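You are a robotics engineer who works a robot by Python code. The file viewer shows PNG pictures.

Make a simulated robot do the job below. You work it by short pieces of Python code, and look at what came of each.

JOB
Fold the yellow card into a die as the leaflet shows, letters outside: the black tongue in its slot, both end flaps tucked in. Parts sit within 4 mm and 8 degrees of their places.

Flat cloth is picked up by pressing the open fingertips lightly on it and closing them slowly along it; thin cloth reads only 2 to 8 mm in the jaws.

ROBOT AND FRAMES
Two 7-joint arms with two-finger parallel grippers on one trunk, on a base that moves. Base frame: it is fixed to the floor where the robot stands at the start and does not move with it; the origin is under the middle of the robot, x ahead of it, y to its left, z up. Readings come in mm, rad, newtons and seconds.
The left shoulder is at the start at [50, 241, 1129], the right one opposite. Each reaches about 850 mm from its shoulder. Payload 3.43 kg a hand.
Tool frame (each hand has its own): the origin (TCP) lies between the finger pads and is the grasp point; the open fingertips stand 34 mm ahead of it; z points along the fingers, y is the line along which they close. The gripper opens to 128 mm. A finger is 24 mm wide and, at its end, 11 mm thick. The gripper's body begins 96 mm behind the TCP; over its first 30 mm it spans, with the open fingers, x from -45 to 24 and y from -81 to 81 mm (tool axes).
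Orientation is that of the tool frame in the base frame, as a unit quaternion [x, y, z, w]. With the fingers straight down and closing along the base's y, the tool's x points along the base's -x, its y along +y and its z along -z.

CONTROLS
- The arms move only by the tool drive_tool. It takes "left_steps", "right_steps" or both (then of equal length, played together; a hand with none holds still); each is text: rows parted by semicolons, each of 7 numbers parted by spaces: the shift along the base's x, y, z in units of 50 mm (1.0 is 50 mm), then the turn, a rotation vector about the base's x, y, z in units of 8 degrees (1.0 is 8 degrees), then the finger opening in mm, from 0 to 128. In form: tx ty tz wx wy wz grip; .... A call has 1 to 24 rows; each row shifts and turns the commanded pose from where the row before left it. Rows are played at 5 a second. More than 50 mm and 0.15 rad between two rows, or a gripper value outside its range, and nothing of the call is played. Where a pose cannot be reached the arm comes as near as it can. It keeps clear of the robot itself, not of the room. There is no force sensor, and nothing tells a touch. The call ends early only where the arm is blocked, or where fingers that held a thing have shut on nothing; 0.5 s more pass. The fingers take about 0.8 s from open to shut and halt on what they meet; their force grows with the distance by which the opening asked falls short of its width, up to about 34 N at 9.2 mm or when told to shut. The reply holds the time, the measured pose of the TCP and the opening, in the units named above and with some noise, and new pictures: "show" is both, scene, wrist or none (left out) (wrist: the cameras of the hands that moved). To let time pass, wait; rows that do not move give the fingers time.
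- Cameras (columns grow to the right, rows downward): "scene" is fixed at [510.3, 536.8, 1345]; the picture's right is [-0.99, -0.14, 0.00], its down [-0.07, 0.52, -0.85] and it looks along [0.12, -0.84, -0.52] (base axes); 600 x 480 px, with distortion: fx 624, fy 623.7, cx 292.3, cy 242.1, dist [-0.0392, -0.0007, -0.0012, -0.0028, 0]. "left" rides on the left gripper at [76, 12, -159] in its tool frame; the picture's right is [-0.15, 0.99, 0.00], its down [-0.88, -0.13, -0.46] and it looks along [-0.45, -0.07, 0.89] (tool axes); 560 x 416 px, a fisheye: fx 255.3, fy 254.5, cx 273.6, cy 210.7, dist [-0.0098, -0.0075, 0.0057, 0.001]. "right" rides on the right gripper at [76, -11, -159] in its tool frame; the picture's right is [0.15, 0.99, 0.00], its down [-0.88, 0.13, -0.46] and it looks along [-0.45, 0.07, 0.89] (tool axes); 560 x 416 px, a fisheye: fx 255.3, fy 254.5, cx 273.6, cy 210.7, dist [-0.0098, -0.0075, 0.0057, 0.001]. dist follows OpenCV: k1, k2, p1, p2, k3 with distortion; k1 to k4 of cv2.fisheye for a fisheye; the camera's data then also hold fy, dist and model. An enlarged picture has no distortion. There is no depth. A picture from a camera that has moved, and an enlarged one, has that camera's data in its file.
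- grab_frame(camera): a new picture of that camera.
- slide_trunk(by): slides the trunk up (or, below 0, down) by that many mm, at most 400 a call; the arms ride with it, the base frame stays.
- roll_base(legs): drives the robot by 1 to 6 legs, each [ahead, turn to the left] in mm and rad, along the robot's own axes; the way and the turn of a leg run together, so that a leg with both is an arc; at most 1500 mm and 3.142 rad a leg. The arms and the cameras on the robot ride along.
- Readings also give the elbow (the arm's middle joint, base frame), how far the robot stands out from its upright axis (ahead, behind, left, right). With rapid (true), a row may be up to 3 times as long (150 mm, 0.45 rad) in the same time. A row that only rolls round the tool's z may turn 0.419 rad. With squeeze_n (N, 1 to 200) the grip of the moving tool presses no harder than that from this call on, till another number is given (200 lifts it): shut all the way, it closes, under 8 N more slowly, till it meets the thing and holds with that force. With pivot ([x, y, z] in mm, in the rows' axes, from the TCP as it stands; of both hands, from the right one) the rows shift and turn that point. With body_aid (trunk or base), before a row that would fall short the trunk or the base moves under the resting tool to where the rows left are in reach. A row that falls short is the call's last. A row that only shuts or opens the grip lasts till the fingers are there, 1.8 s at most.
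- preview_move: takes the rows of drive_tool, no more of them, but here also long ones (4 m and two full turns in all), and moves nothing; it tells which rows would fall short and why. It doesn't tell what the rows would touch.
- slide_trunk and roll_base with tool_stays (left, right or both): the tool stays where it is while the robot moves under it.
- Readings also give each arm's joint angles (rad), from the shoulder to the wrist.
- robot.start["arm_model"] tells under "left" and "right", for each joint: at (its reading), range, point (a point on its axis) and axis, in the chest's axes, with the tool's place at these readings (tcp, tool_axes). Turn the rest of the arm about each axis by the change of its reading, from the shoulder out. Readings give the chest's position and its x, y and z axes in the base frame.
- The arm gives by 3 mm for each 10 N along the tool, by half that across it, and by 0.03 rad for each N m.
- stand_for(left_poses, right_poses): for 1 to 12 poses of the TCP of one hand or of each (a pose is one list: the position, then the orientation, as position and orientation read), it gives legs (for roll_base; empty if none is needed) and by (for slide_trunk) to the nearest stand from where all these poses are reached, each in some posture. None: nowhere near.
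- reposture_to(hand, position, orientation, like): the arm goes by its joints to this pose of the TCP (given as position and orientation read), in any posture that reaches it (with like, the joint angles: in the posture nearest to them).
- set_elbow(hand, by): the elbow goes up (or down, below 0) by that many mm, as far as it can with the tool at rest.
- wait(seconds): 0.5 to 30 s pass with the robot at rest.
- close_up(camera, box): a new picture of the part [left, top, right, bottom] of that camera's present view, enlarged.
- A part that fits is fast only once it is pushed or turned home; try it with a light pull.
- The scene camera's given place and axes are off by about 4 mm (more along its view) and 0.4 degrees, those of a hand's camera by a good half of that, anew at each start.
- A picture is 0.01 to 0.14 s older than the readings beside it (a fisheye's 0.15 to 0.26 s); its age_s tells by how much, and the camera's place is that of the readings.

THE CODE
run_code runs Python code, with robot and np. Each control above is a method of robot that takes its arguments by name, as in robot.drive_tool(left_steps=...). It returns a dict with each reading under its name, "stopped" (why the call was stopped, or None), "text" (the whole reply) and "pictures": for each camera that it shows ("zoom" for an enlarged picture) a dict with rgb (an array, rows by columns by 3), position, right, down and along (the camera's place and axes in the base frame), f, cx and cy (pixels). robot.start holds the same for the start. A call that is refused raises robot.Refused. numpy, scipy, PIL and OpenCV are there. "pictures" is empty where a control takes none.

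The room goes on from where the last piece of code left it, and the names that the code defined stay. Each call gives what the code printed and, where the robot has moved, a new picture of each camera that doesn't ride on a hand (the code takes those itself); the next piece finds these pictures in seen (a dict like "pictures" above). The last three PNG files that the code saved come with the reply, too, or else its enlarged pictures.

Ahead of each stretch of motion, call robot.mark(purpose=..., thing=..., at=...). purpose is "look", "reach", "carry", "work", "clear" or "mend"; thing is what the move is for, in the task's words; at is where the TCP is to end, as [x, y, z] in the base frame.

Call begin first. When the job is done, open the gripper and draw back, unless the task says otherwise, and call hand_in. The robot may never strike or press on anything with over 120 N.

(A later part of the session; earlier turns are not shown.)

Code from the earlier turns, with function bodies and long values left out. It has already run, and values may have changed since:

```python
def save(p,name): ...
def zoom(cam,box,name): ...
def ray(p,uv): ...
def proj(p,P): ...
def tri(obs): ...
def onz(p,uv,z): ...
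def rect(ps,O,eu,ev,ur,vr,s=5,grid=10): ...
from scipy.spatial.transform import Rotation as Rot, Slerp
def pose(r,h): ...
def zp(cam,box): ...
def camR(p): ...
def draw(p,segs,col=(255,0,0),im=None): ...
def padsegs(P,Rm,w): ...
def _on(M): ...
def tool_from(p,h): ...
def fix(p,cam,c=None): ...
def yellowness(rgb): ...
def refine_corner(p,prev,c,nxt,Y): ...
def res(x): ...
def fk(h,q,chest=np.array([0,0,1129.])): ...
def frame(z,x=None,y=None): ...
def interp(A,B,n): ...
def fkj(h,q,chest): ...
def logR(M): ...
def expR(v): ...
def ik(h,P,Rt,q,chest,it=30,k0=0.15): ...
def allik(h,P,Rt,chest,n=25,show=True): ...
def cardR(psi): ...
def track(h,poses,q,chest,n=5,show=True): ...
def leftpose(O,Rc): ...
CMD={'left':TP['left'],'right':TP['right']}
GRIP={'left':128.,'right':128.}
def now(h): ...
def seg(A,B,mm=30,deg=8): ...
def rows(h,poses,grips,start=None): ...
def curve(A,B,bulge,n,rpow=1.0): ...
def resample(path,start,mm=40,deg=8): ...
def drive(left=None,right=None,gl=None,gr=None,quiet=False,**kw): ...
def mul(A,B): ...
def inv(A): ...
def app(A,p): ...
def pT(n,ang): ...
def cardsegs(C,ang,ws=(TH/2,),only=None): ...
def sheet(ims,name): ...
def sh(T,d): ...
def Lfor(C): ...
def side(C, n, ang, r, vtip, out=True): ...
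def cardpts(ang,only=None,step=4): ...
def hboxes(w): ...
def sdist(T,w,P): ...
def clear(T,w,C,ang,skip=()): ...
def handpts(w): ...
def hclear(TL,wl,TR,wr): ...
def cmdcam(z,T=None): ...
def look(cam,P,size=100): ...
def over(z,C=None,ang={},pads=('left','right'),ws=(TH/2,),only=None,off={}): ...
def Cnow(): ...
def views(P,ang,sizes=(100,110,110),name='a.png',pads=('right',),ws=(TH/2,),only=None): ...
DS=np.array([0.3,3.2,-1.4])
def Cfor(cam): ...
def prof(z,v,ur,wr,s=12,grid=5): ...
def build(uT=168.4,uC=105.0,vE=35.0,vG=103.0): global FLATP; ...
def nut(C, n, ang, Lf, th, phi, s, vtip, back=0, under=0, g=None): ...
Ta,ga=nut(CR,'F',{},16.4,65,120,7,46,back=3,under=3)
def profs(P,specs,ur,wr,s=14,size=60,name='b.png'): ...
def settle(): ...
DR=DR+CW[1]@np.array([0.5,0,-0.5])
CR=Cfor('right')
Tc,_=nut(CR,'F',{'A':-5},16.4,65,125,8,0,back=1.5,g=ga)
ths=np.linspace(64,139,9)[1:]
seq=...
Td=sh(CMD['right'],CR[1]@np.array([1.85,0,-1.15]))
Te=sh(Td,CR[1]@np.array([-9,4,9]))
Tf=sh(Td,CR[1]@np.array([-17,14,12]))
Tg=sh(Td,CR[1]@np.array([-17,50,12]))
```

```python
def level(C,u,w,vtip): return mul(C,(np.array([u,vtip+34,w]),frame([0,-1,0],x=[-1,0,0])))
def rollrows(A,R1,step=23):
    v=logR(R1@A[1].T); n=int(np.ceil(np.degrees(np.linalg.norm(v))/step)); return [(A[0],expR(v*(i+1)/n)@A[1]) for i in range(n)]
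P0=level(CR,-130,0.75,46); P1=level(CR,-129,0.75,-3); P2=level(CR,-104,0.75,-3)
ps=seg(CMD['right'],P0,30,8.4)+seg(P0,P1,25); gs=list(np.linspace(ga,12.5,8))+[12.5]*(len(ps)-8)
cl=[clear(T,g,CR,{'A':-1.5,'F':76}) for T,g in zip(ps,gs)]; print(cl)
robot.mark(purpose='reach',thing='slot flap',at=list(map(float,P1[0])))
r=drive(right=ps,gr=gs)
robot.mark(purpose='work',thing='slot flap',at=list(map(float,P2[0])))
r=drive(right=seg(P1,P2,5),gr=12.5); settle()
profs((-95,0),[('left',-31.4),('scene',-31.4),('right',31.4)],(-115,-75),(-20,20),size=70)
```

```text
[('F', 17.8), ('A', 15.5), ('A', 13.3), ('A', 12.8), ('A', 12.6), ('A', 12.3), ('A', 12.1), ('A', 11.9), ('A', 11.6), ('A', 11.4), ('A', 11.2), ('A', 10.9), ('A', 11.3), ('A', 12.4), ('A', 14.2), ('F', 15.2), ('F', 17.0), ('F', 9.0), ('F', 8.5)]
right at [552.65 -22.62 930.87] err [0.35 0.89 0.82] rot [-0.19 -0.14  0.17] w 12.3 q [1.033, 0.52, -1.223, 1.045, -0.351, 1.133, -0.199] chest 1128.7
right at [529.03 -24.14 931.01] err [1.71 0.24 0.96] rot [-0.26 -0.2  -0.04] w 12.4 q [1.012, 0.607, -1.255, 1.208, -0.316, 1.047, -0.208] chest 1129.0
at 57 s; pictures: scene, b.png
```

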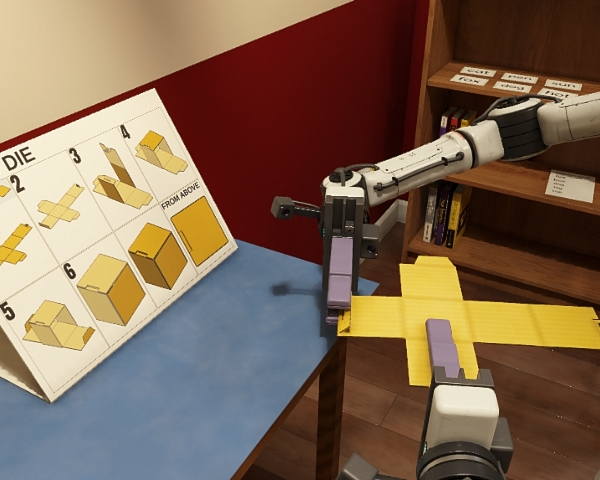

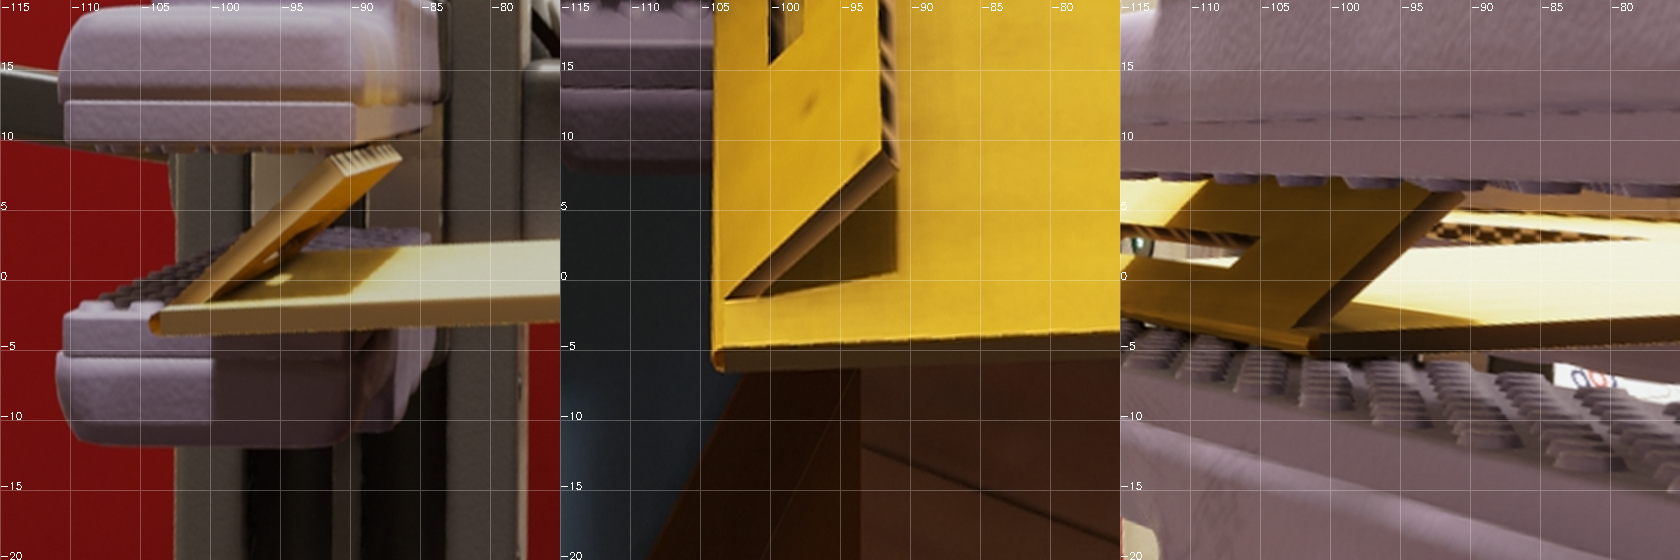

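```python
P3=level(CR,-99,0.75,-3)
r=drive(right=[P3,P3],gr=5.8); robot.wait(seconds=2)
profs((-95,0),[('left',-31.4),('scene',-31.4),('right',31.4)],(-115,-75),(-20,20),size=70,name='a.png')
P4=level(CR,-122,0.75,10)
robot.mark(purpose='clear',thing='slot flap',at=list(map(float,P4[0])))
r=drive(right=[P3]+seg(P3,P4,8),gr=16); settle()
profs((-95,0),[('left',-31.4),('scene',-31.4),('right',31.4)],(-115,-75),(-20,20),size=70)
```

```text
right at [522.92 -24.79 930.86] err [ 0.6  -0.23  0.81] rot [ 0.02 -0.06  0.18] w 6.1 q [1.002, 0.621, -1.253, 1.236, -0.314, 1.038, -0.209] chest 1129.0
right at [548.05 -37.26 930.9 ] err [ 2.29 -0.51  0.85] rot [0.01 0.05 0.16] w 16.1 q [1.035, 0.567, -1.246, 1.079, -0.314, 1.14, -0.213] chest 1129.0
at 62 s; pictures: scene, a.png, b.png
```

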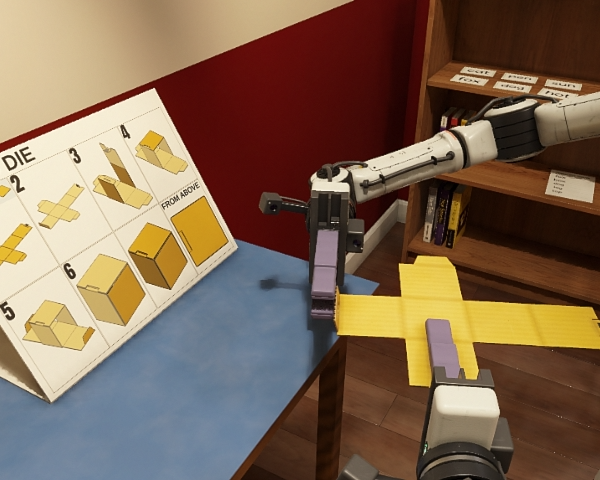

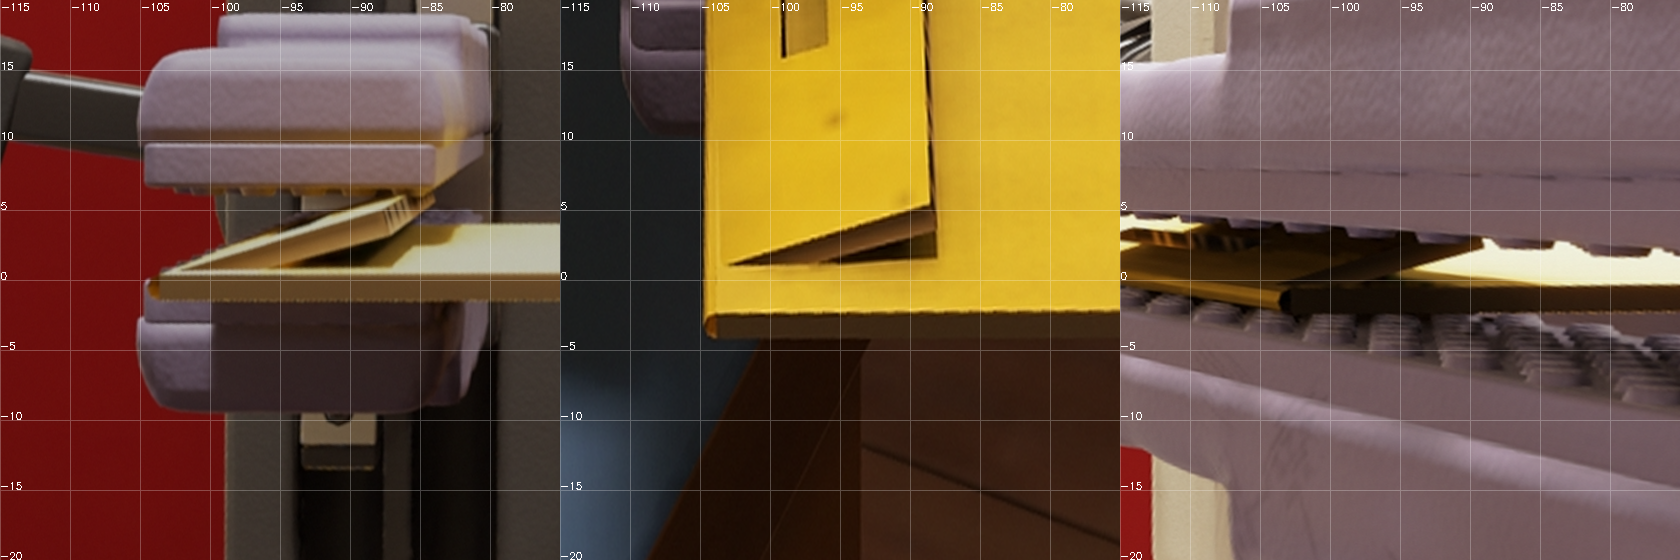

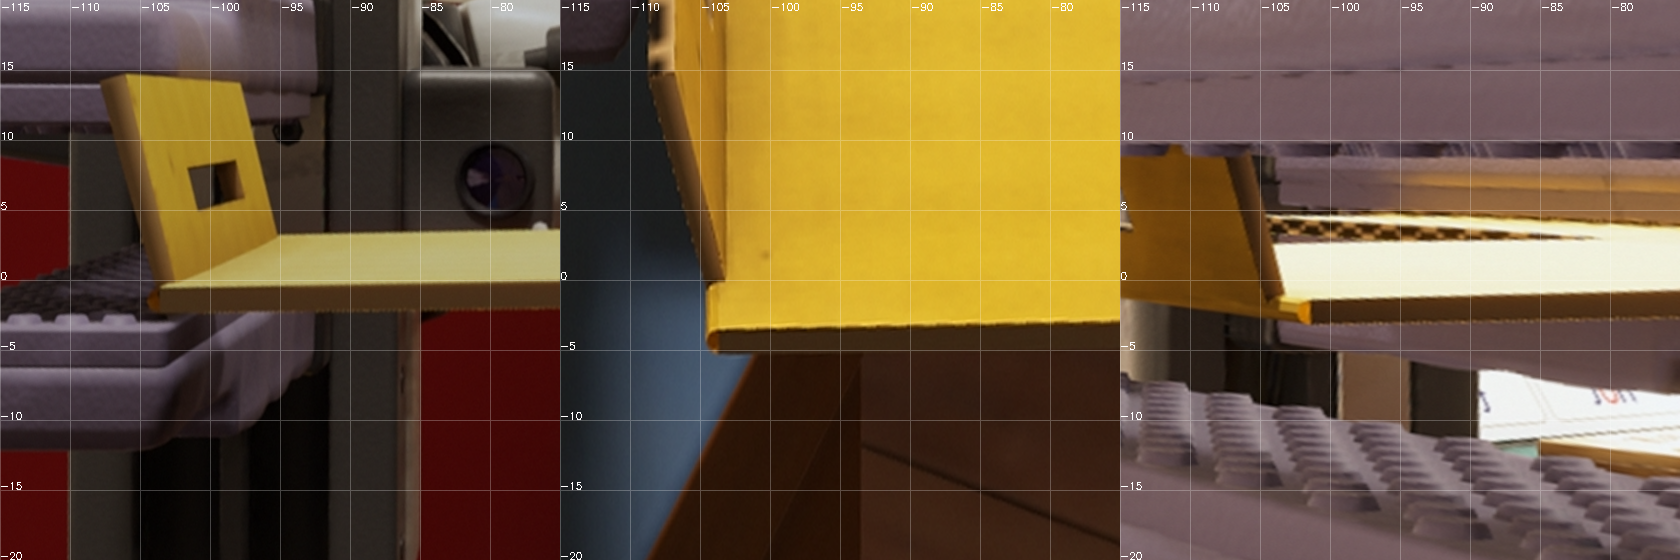

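```python
ANG={'A':-1,'F':78}
def spline(start,pts,mm=35,deg=8.3):
    # smooth path through waypoints (poses)
    from scipy.interpolate import PchipInterpolator
    pp=[start]+pts; d=[max(np.linalg.norm(b[0]-a[0])/mm,np.degrees(np.linalg.norm(logR(b[1]@a[1].T)))/deg)+1e-6 for a,b in zip(pp[:-1],pp[1:])]
    s=np.r_[0,np.cumsum(d)]; f=PchipInterpolator(s,np.array([p[0] for p in pp])); sl=Slerp(s,Rot.from_matrix([p[1] for p in pp]))
    ts=np.linspace(0,s[-1],120)[1:]; ts[-1]=s[-1]
    return resample([(f(t),sl(t).as_matrix()) for t in ts],start,mm,deg)
I4=(np.zeros(3),np.eye(3))
def rel(h='right'): return mul(inv(Cfor(h)),CMD[h])
def both(relposes,Cnew):
    Cs=interp(Cnow(),Cnew,len(relposes)); return [Lfor(C) for C in Cs],[mul(sh(C,DR),T) for C,T in zip(Cs,relposes)]
def pv(**k):
    a={}
    for h,ps in k.items():
        n=len(ps); idx=np.unique(np.linspace(0,n-1,min(n,24)).round().astype(int)); a[h+'_steps']=rows(h,[ps[i] for i in idx],GRIP[h])
    t=robot.preview_move(**a)['text']; print(t); return t.startswith('every')
CW2=(np.array([520.,0,930]),cardR(-88))
rp=spline(rel(),[level(I4,-122,3,52),level(I4,-55,42,60),level(I4,55,42,60),level(I4,168.4+21.5,0,48)],mm=35)
print([clear(T,16,I4,ANG) for T in rp])
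lp,rp2=both(rp,CW2)
if pv(left=lp,right=rp2):
    robot.mark(purpose='reach',thing='black tongue',at=list(map(float,rp2[-1][0])))
    r=drive(left=lp,right=rp2,gr=16); settle()
    V=views((178,15,0),ANG,sizes=(100,100,110))
```

```text
[('A', 11.2), ('A', 21.2), ('E2', 29.5), ('E2', 16.2), ('G2', 16.1), ('G2', 16.1), ('E2', 22.2), ('B', 28.7), ('C', 21.3), ('C', 15.9), ('C', 14.2)]
every row is in reach
left at [518.94  50.92 929.72] err [ 0.33 -0.26 -0.28] rot [ 0.24 -0.   -0.09] w 1.3 q [0.777, 0.648, -0.913, 1.344, -0.593, 1.035, -0.045] chest 1129.2
right at [331.73 -85.76 929.92] err [ 0.95 -0.16  0.62] rot [ 0.11 -0.05  0.1 ] w 16.1 q [0.653, 1.182, -1.197, 2.009, -0.216, 0.812, -0.419] chest 1129.2
at 66 s; pictures: scene, a.png
```

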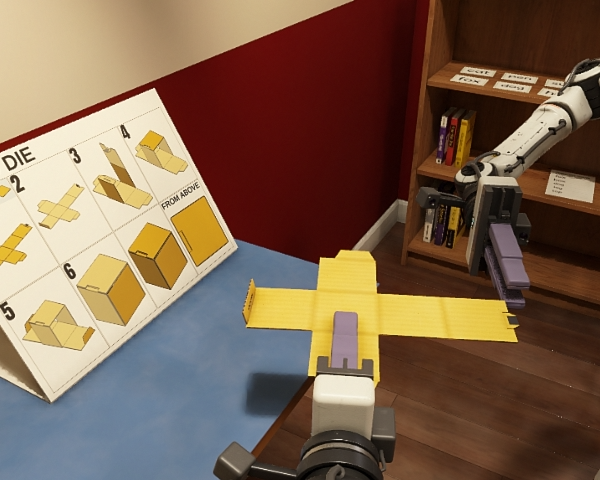

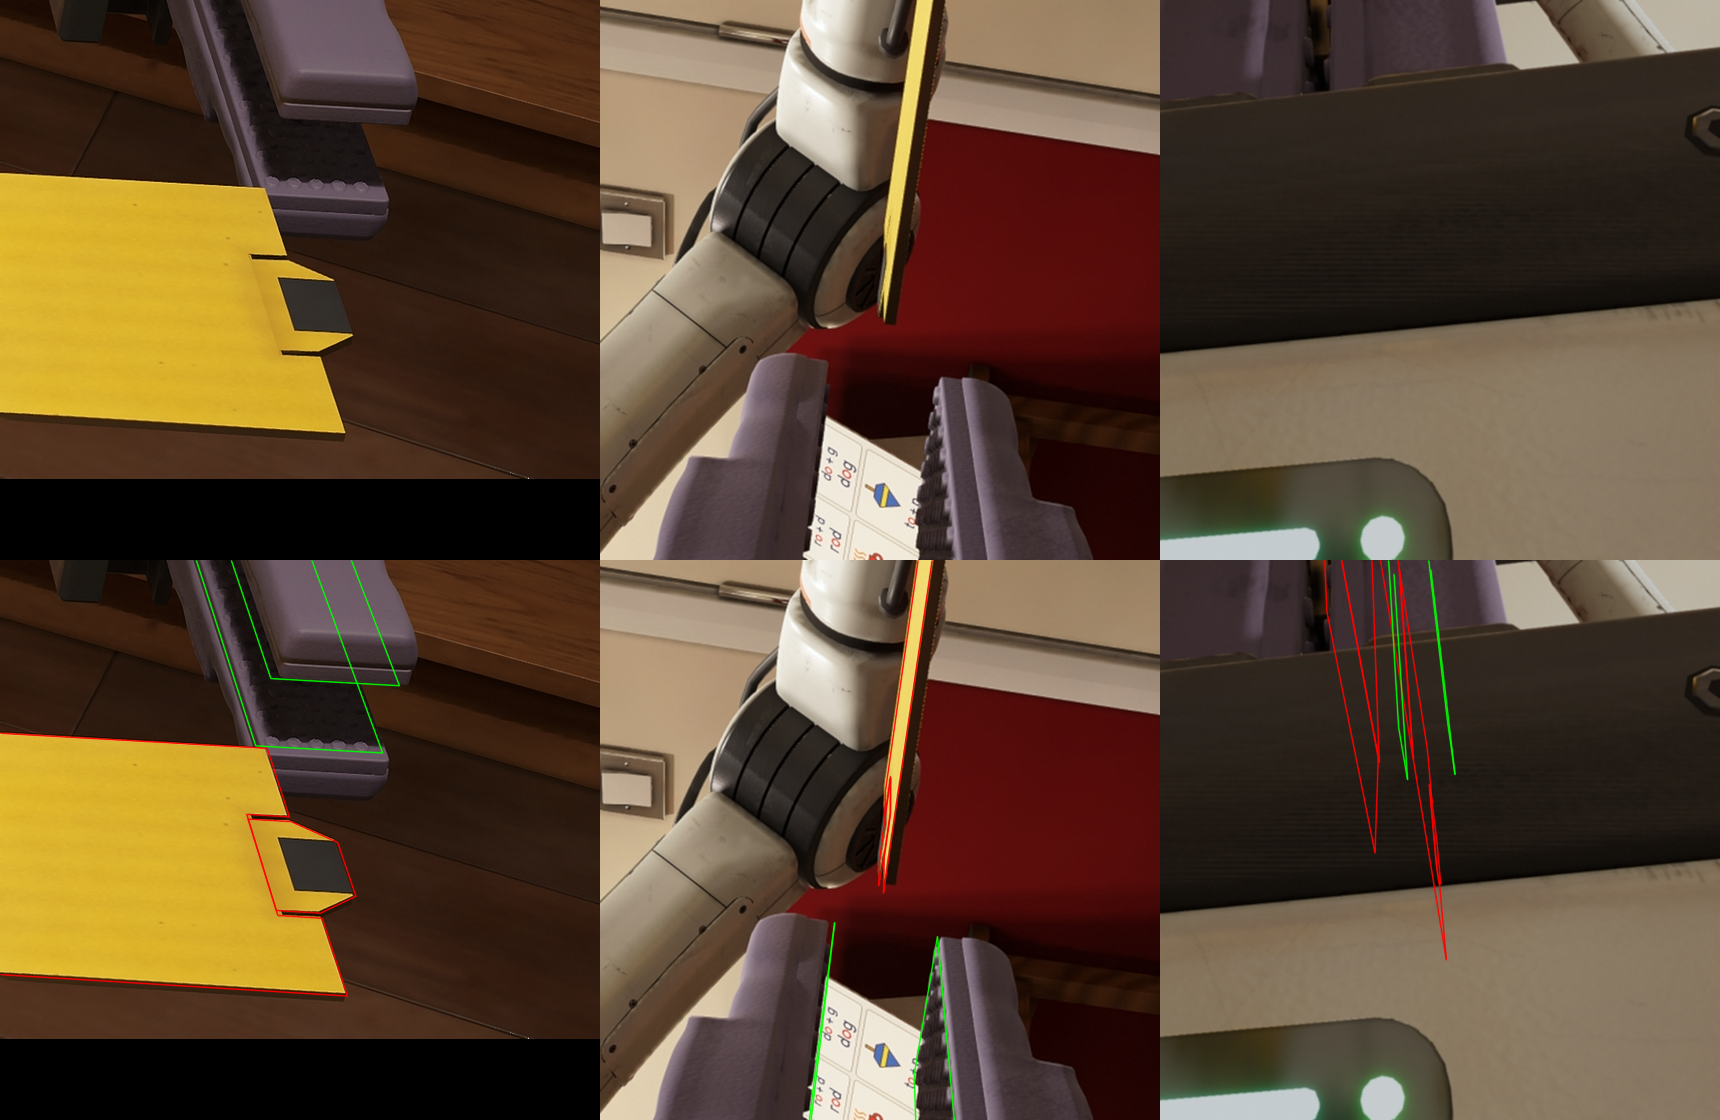

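```python
DR=DR+CW2[1]@np.array([-1.5,0,0]); CR=Cfor('right'); DS=DS+CW2[1]@np.array([-0.4,0,0])
T=side(CR,'T',{},21.3,-8,out=False)
r=drive(right=interp(CMD['right'],T,3)+[T],gr=[16,14,12,0],squeeze_n=20)
ps=[side(CR,'T',{'T':a},21.3,-8,out=False) for a in np.linspace(0,122,16)[1:]]
print(clear(ps[-1],1.5,CR,{'T':122},skip=('T',)))
robot.mark(purpose='work',thing='black tongue',at=list(map(float,ps[-1][0])))
r=drive(right=ps,gr=0); settle()
V=views((168,0,8),dict(ANG,T=122),sizes=(100,140,110))
profs((165,5),[('scene',-13.1)],(145,185),(-15,25),size=60)
```

```text
right at [331.23 -30.34 927.61] err [ 0.71 -0.77 -1.69] rot [ 0.16 -0.08 -0.05] w 0.8 q [0.688, 1.042, -1.241, 2.042, -0.302, 0.646, -0.349] chest 1129.2
('C', -1.2)
right at [362.83 -29.67 947.69] err [-0.26 -1.23  0.33] rot [-0.09  0.09  0.13] w 0.5 q [1.253, 1.014, -1.803, 1.97, 0.164, 0.665, 1.484] chest 1129.1
at 71 s; pictures: scene, a.png, b.png
```

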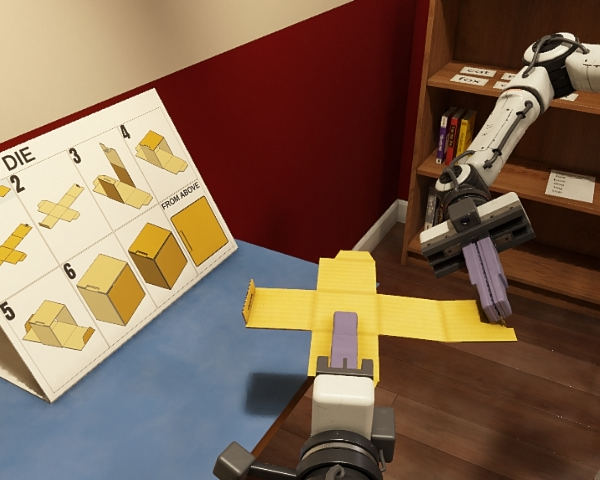

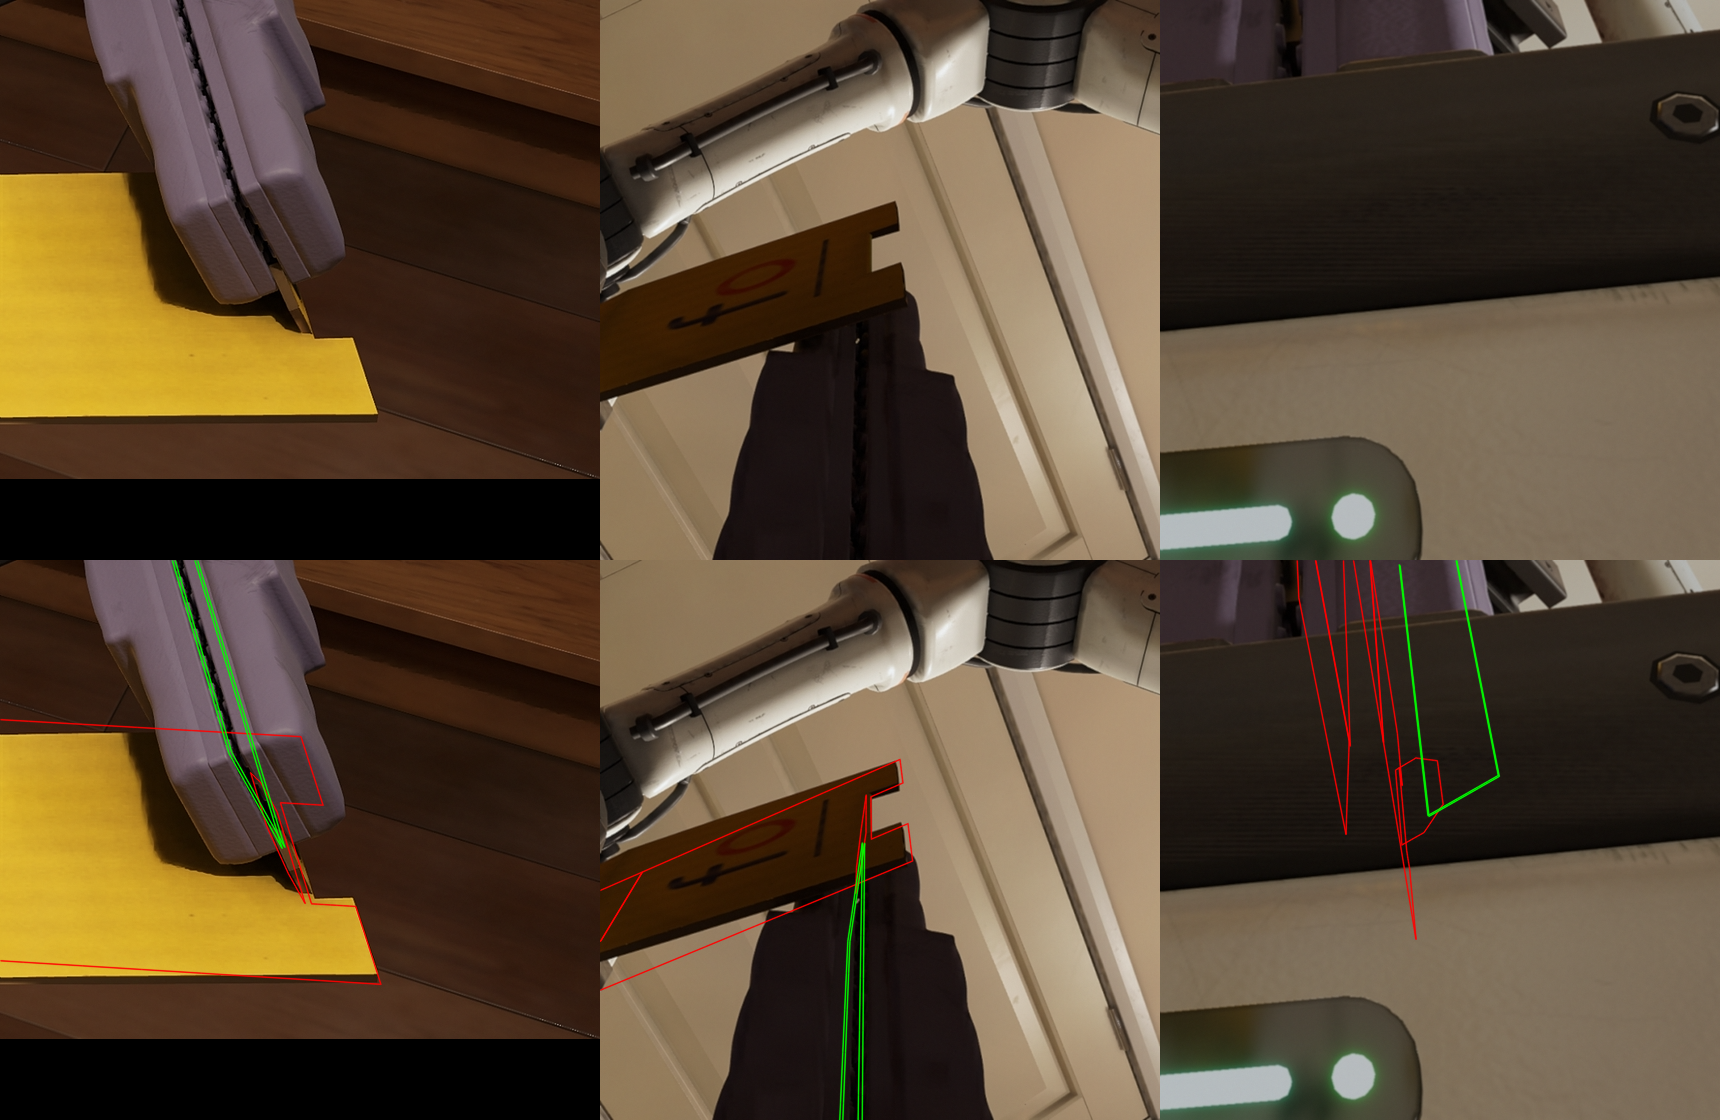

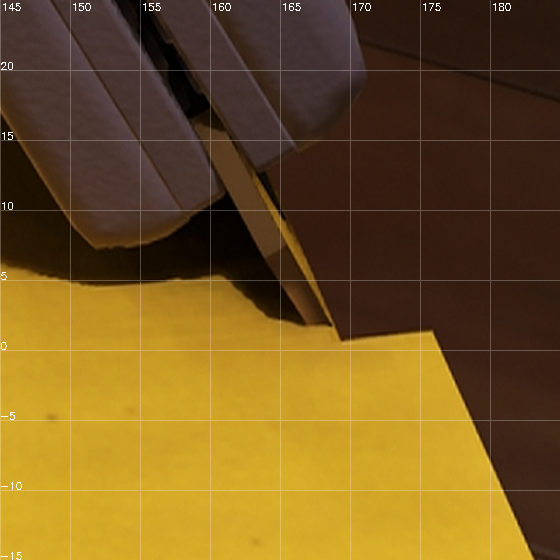

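```python
ps=[side(CR,'T',{'T':a},21.3,-8,out=False) for a in np.linspace(122,74,7)[1:]]
gs=[0,0,0,6,14,20]
Pa=side(CR,'T',{'T':68},31,-8,out=False)
Pb=mul(CR,(np.array([193,26,20.]),side(I4,'T',{'T':38},31,-8,out=False)[1]))
Pc=level(CR,196,2.0,-10)
p2=spline(ps[-1],[Pa,Pb,Pc],mm=12); g2=list(np.clip(np.linspace(26,10,len(p2)),12.5,20))
print([(clear(T,g,CR,{'T':60}),clear(T,g,CR,{'T':75})[1]) for T,g in zip(p2,g2)])
robot.mark(purpose='reach',thing='black tongue',at=list(map(float,Pc[0])))
r=drive(right=ps+[ps[-1]]+p2,gr=gs+[20]+g2); settle()
V=views((168,0,8),dict(ANG,T=68),sizes=(100,100,110))
profs((165,5),[('scene',-13.1),('right',13.1)],(145,185),(-15,25),size=60)
```

```text
[(('T', 8.1), 8.3), (('T', 10.3), 7.4), (('T', 8.7), 6.8), (('T', 7.5), 6.8), (('T', 6.4), 6.9), (('T', 5.5), 7.2), (('T', 5.0), 7.7), (('T', 5.3), 8.4), (('T', 6.1), 8.0), (('T', 7.2), 8.1)]
right at [325.37 -27.03 931.16] err [ 1.21  0.77 -0.14] rot [-0.04 -0.16 -0.02] w 11.9 q [0.714, 1.056, -1.278, 2.07, -0.281, 0.621, -0.368] chest 1129.1
at 76 s; pictures: scene, a.png, b.png
```

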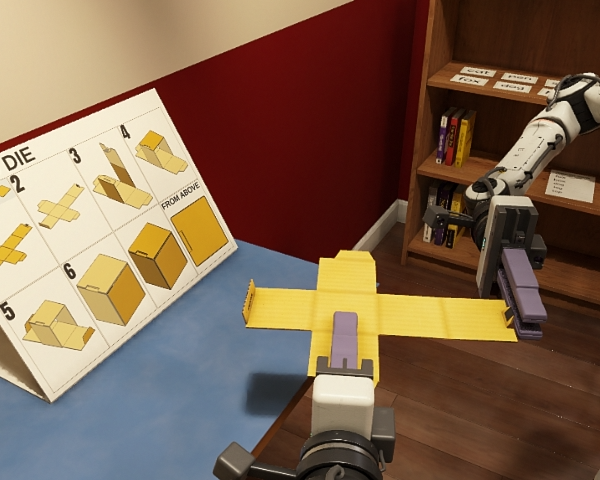

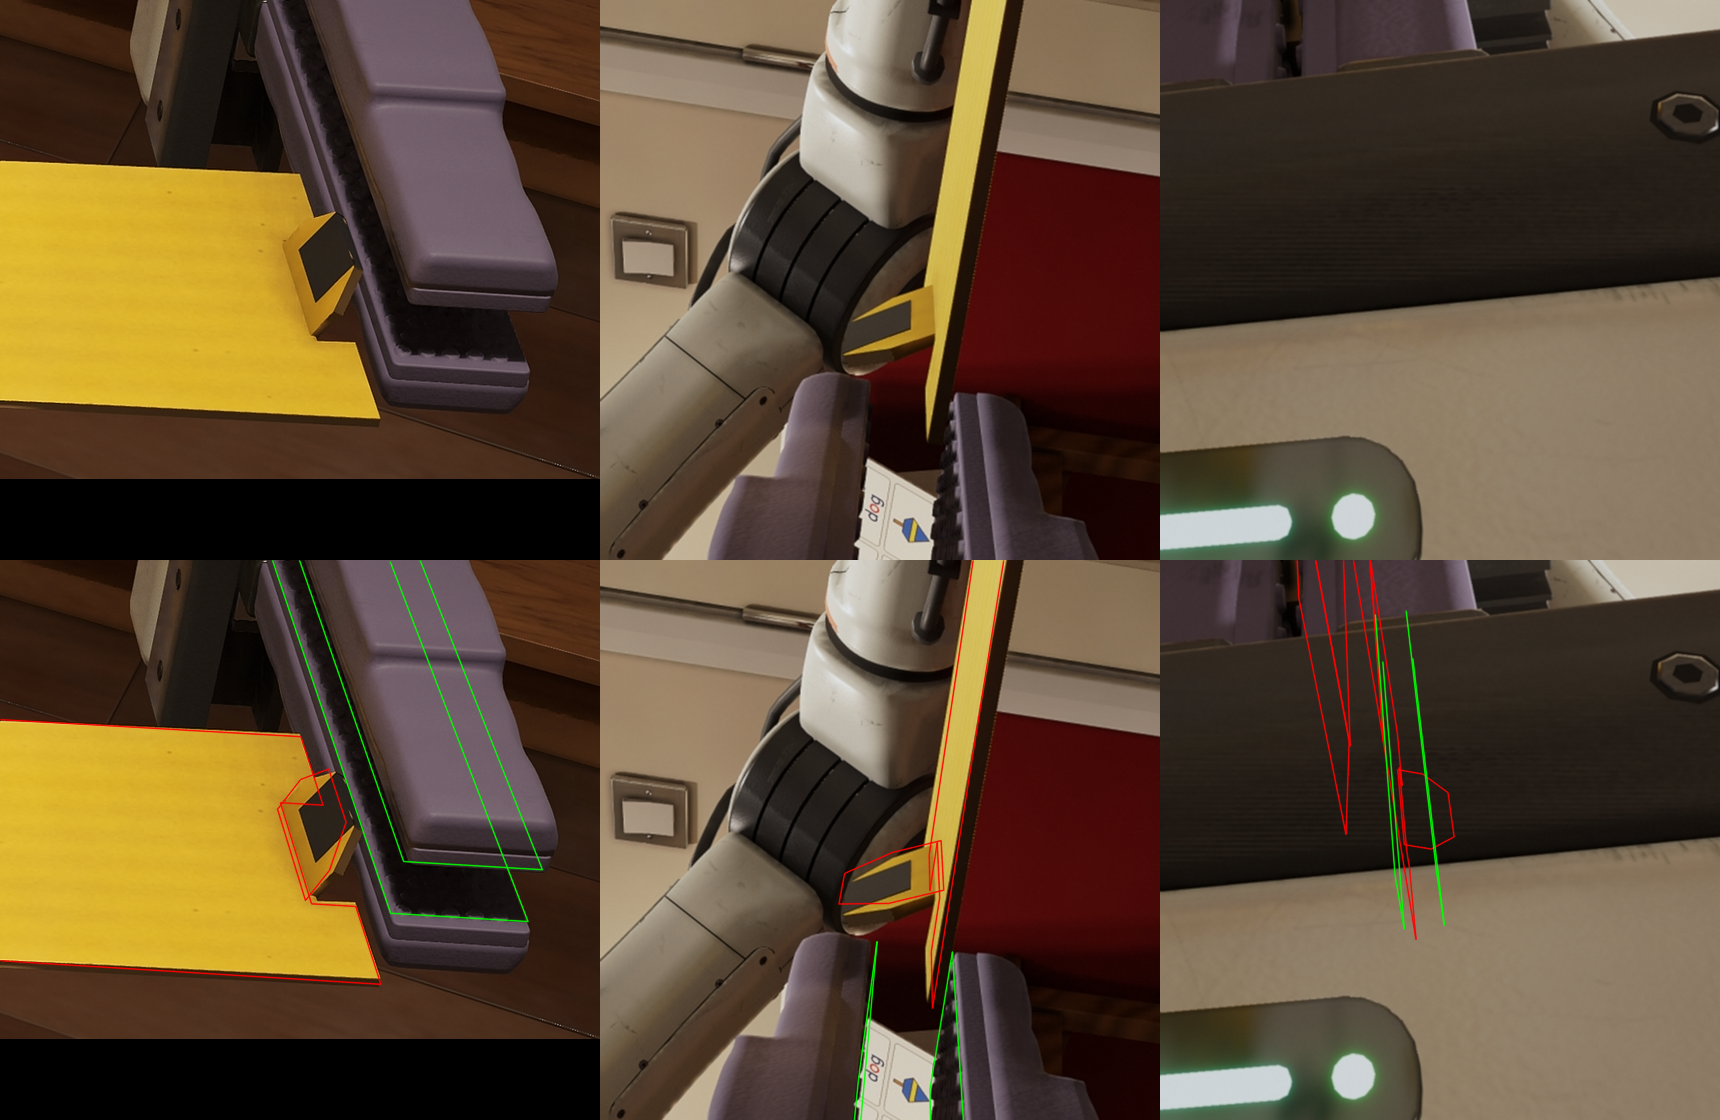

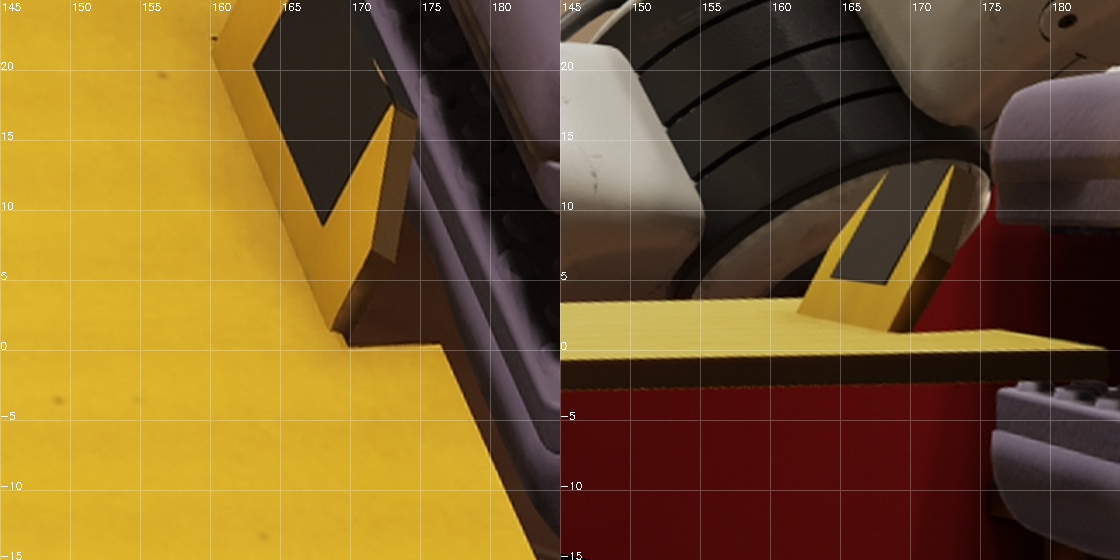

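```python
build(uT=169.0)
Pd=level(CR,167,2.3,-10)
robot.mark(purpose='work',thing='black tongue',at=list(map(float,Pd[0])))
ps=seg(CMD['right'],Pd,5)
r=drive(right=ps+[Pd,Pd],gr=[12.5]*(len(ps)+1)+[7.5]); settle()
profs((165,5),[('scene',-13.1),('right',13.1)],(145,185),(-15,25),size=60,name='a.png')
Pe=level(CR,189,2.3,-4); Pf=level(CR,189,2.3,46)
robot.mark(purpose='clear',thing='black tongue',at=list(map(float,Pf[0])))
r=drive(right=[Pd]+spline(Pd,[Pe,Pf],mm=12),gr=15); settle()
profs((165,5),[('scene',-13.1),('right',13.1)],(145,185),(-15,25),size=60)
```

```text
right at [353.29 -26.73 933.28] err [0.15 0.05 1.68] rot [ 0.09 -0.06  0.  ] w 7.7 q [0.763, 1.002, -1.272, 1.974, -0.286, 0.668, -0.325] chest 1129.1
right at [333.77 -83.15 933.03] err [0.67 0.37 1.43] rot [ 0.08 -0.14  0.02] w 15.2 q [0.67, 1.18, -1.206, 2.012, -0.215, 0.803, -0.408] chest 1129.1
at 81 s; pictures: scene, a.png, b.png
```

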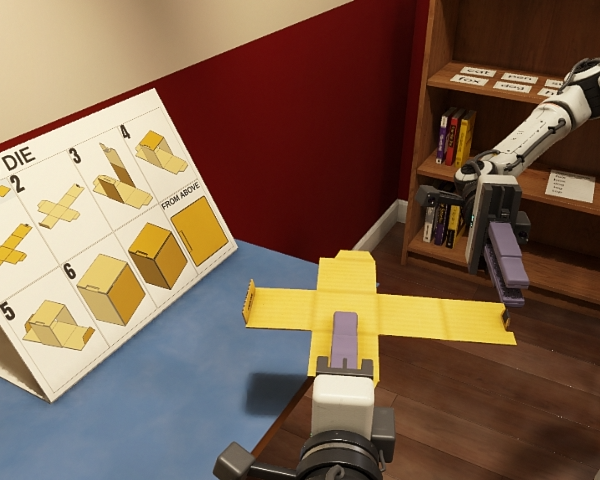

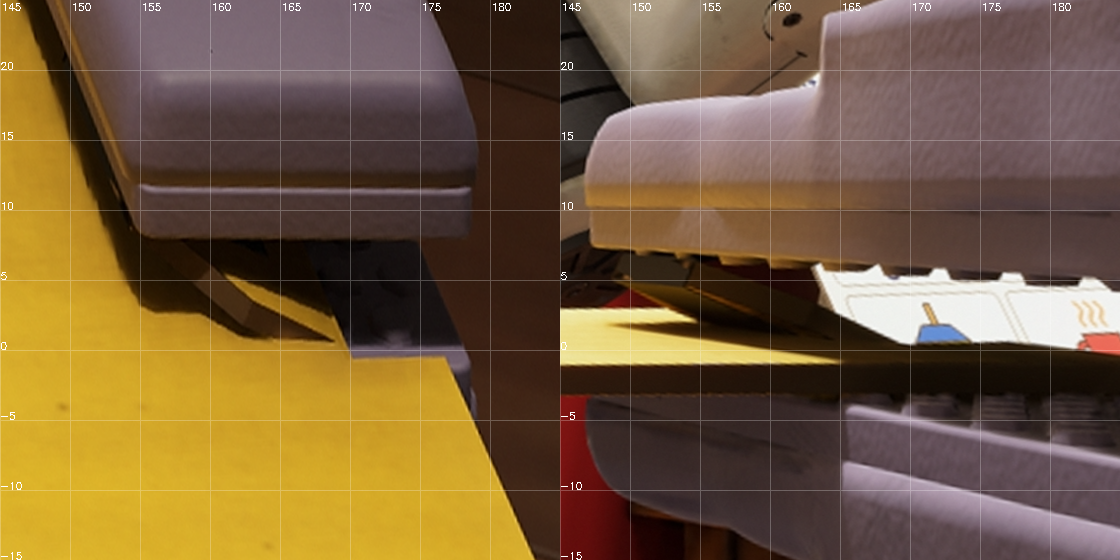

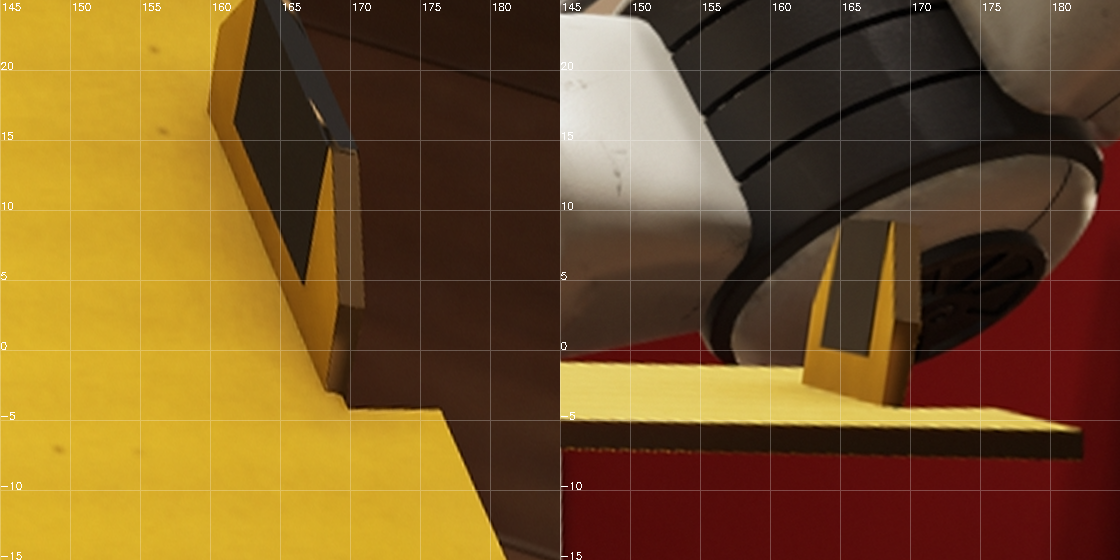

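```python
ANG.update(T=81,B=-2.5,C=1)
Pg=side(CR,'B',ANG,50,46,out=False); Ph=side(CR,'B',ANG,50,6,out=False)
ps=spline(CMD['right'],[Pg,Ph],mm=25)
cl=[clear(T,15,CR,ANG) for T in ps]; print(cl)
fold=[side(CR,'B',dict(ANG,B=a),50,6,out=False) for a in np.linspace(-2.5,133,18)[1:]]
print([clear(T,1.7,CR,dict(ANG,B=a),skip=('B',)) for T,a in zip(fold[::2],np.linspace(-2.5,133,18)[1::2])])
if pv(right=ps+fold) and min(c[1] for c in cl)>3:
    robot.mark(purpose='reach',thing='back wall of the card',at=list(map(float,Ph[0])))
    r=drive(right=ps+[Ph],gr=[15]*len(ps)+[0],squeeze_n=10)
    robot.mark(purpose='work',thing='back wall of the card',at=list(map(float,fold[-1][0])))
    r=drive(right=fold,gr=0); settle()
    V=views((0,0,45),dict(ANG,B=133,C=0),sizes=(200,200,200))
```

```text
[('C', 10.6), ('C', 11.6), ('C', 12.5), ('B', 12.9), ('B', 6.6), ('B', 6.6)]
[('C', 7.2), ('C', 7.2), ('C', 7.2), ('C', 7.2), ('C', 7.2), ('C', 7.2), ('C', 7.2), ('C', 7.2), ('C', 7.2)]
every row is in reach
right at [437.31 -39.11 927.41] err [1.61 0.79 0.29] rot [0.13 0.11 0.23] w 0.8 q [0.866, 0.855, -1.243, 1.641, -0.3, 0.873, -0.29] chest 1128.1
right at [517.96 -36.49 965.11] err [-1.74  0.48 -0.75] rot [-0.29  0.14 -0.02] w 0.7 q [1.37, 0.707, -1.773, 1.333, 0.168, 0.991, 1.894] chest 1127.9
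at 88 s; pictures: scene, a.png
```

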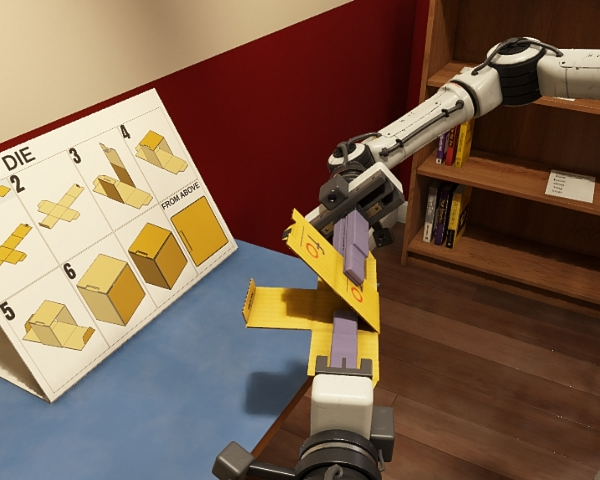

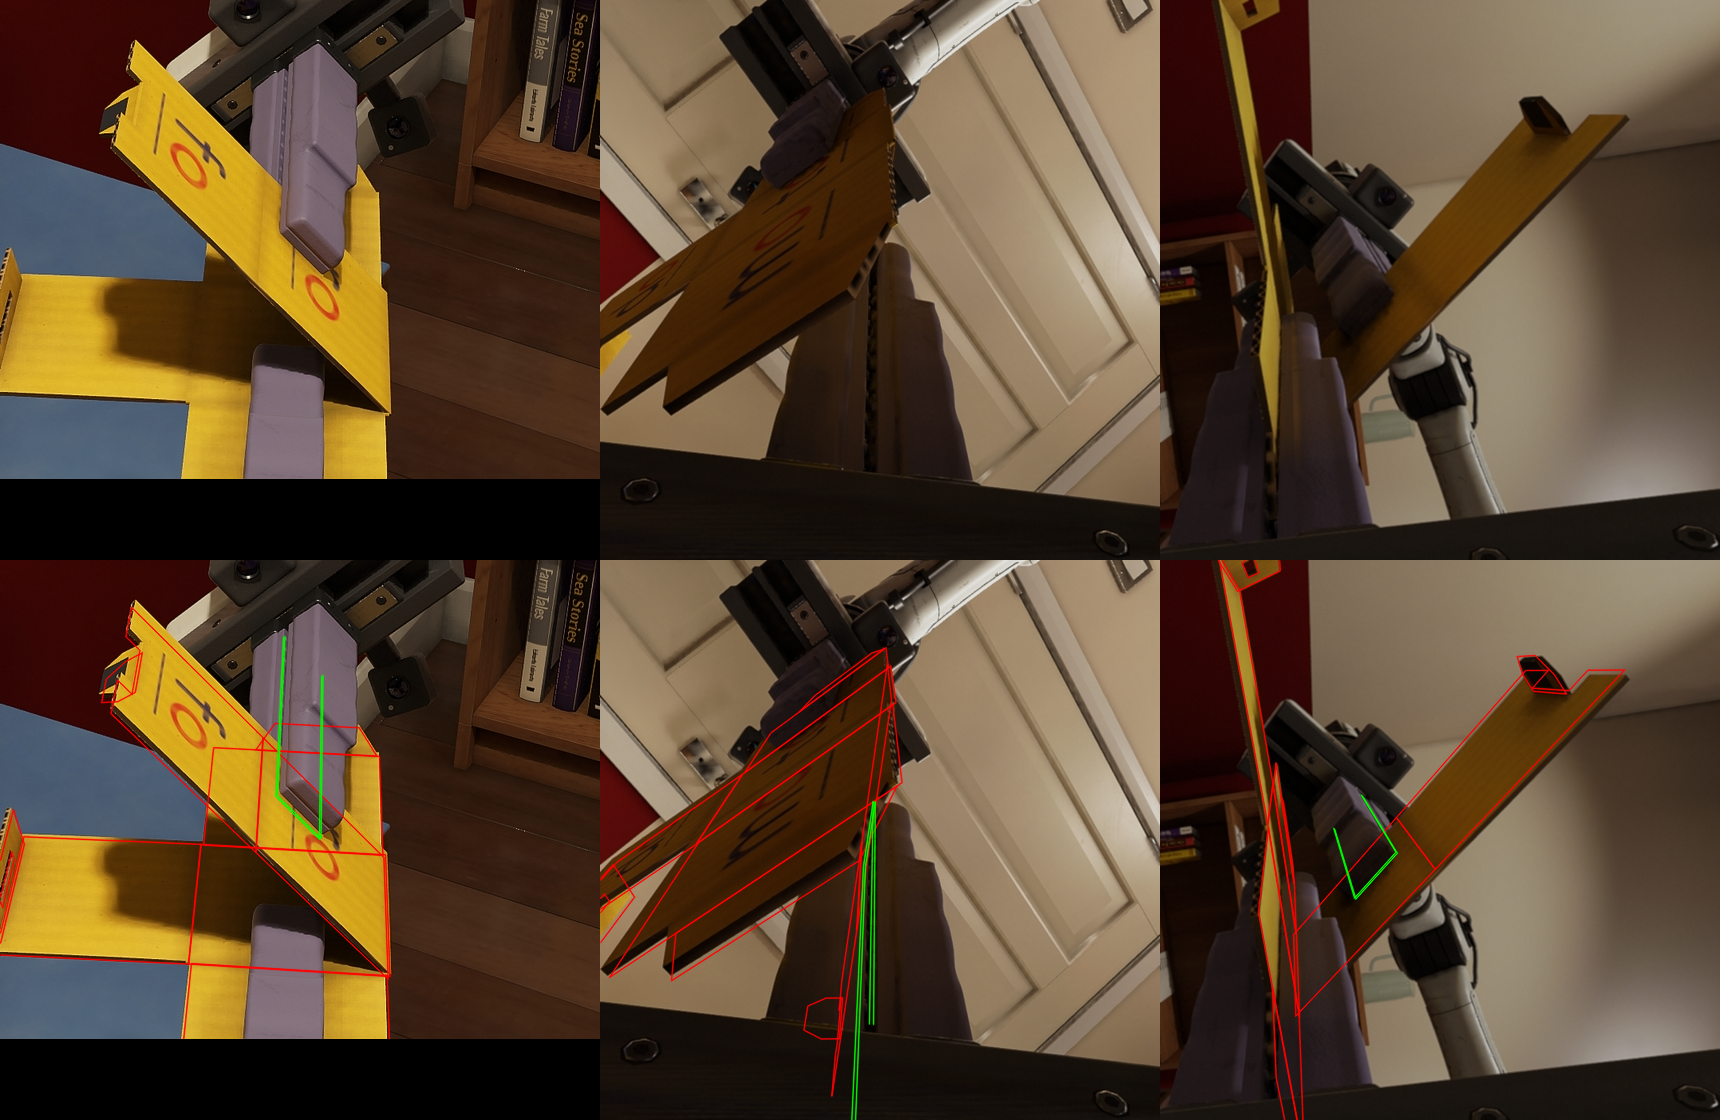

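```python
fold=[side(CR,'B',dict(ANG,B=a),50,6,out=False) for a in [141,141]+list(np.linspace(141,80,9)[1:])]
r=drive(right=fold+[fold[-1]],gr=[0]*8+[8,20,20])
ANG.update(B=78,C=0)
CW3=(np.array([455.,0,930]),cardR(-88))
w1=sh(rel(),[0,42,0]); w3=side(I4,'A',ANG,48,47); w2=(np.array([-50,82,38.]),interp(w1,w3,10)[6][1])
rp=spline(rel(),[w1,w2,w3],mm=30)
cl=[clear(T,20,I4,ANG) for T in rp]; print(cl)
lp,rp2=both(rp[1:],CW3); lp=[CMD['left']]+lp; rp2=[mul(CR,rp[0])]+rp2
if pv(left=lp,right=rp2) and min(c[1] for c in cl)>4:
    robot.mark(purpose='reach',thing='slot wall of the card',at=list(map(float,rp2[-1][0])))
    r=drive(left=lp,right=rp2,gr=20); settle()
    V=views((-30,0,55),ANG,sizes=(260,240,240))
```

```text
right at [477.45 -38.34 979.07] err [0.51 0.12 0.53] rot [ 0.27  0.14 -0.1 ] w 19.8 q [1.23, 0.836, -1.56, 1.56, -0.017, 0.88, 1.077] chest 1128.6
[('B', 7.0), ('B', 13.2), ('B', 11.8), ('B', 11.8), ('G2', 18.7), ('G2', 15.0), ('E2', 11.5), ('E2', 13.0), ('E2', 10.6), ('A', 11.2), ('A', 14.5)]
every row is in reach
left at [453.8   51.   929.79] err [ 0.18 -0.18 -0.21] rot [ 0.21 -0.01 -0.  ] w 1.3 q [0.63, 0.794, -0.89, 1.646, -0.585, 0.895, -0.042] chest 1128.6
right at [541.17 -73.94 929.21] err [1.2  1.08 0.74] rot [-0.04  0.06  0.34] w 19.8 q [1.049, 0.642, -1.288, 1.084, -0.257, 1.201, -0.227] chest 1128.6
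at 93 s; pictures: scene, a.png
```

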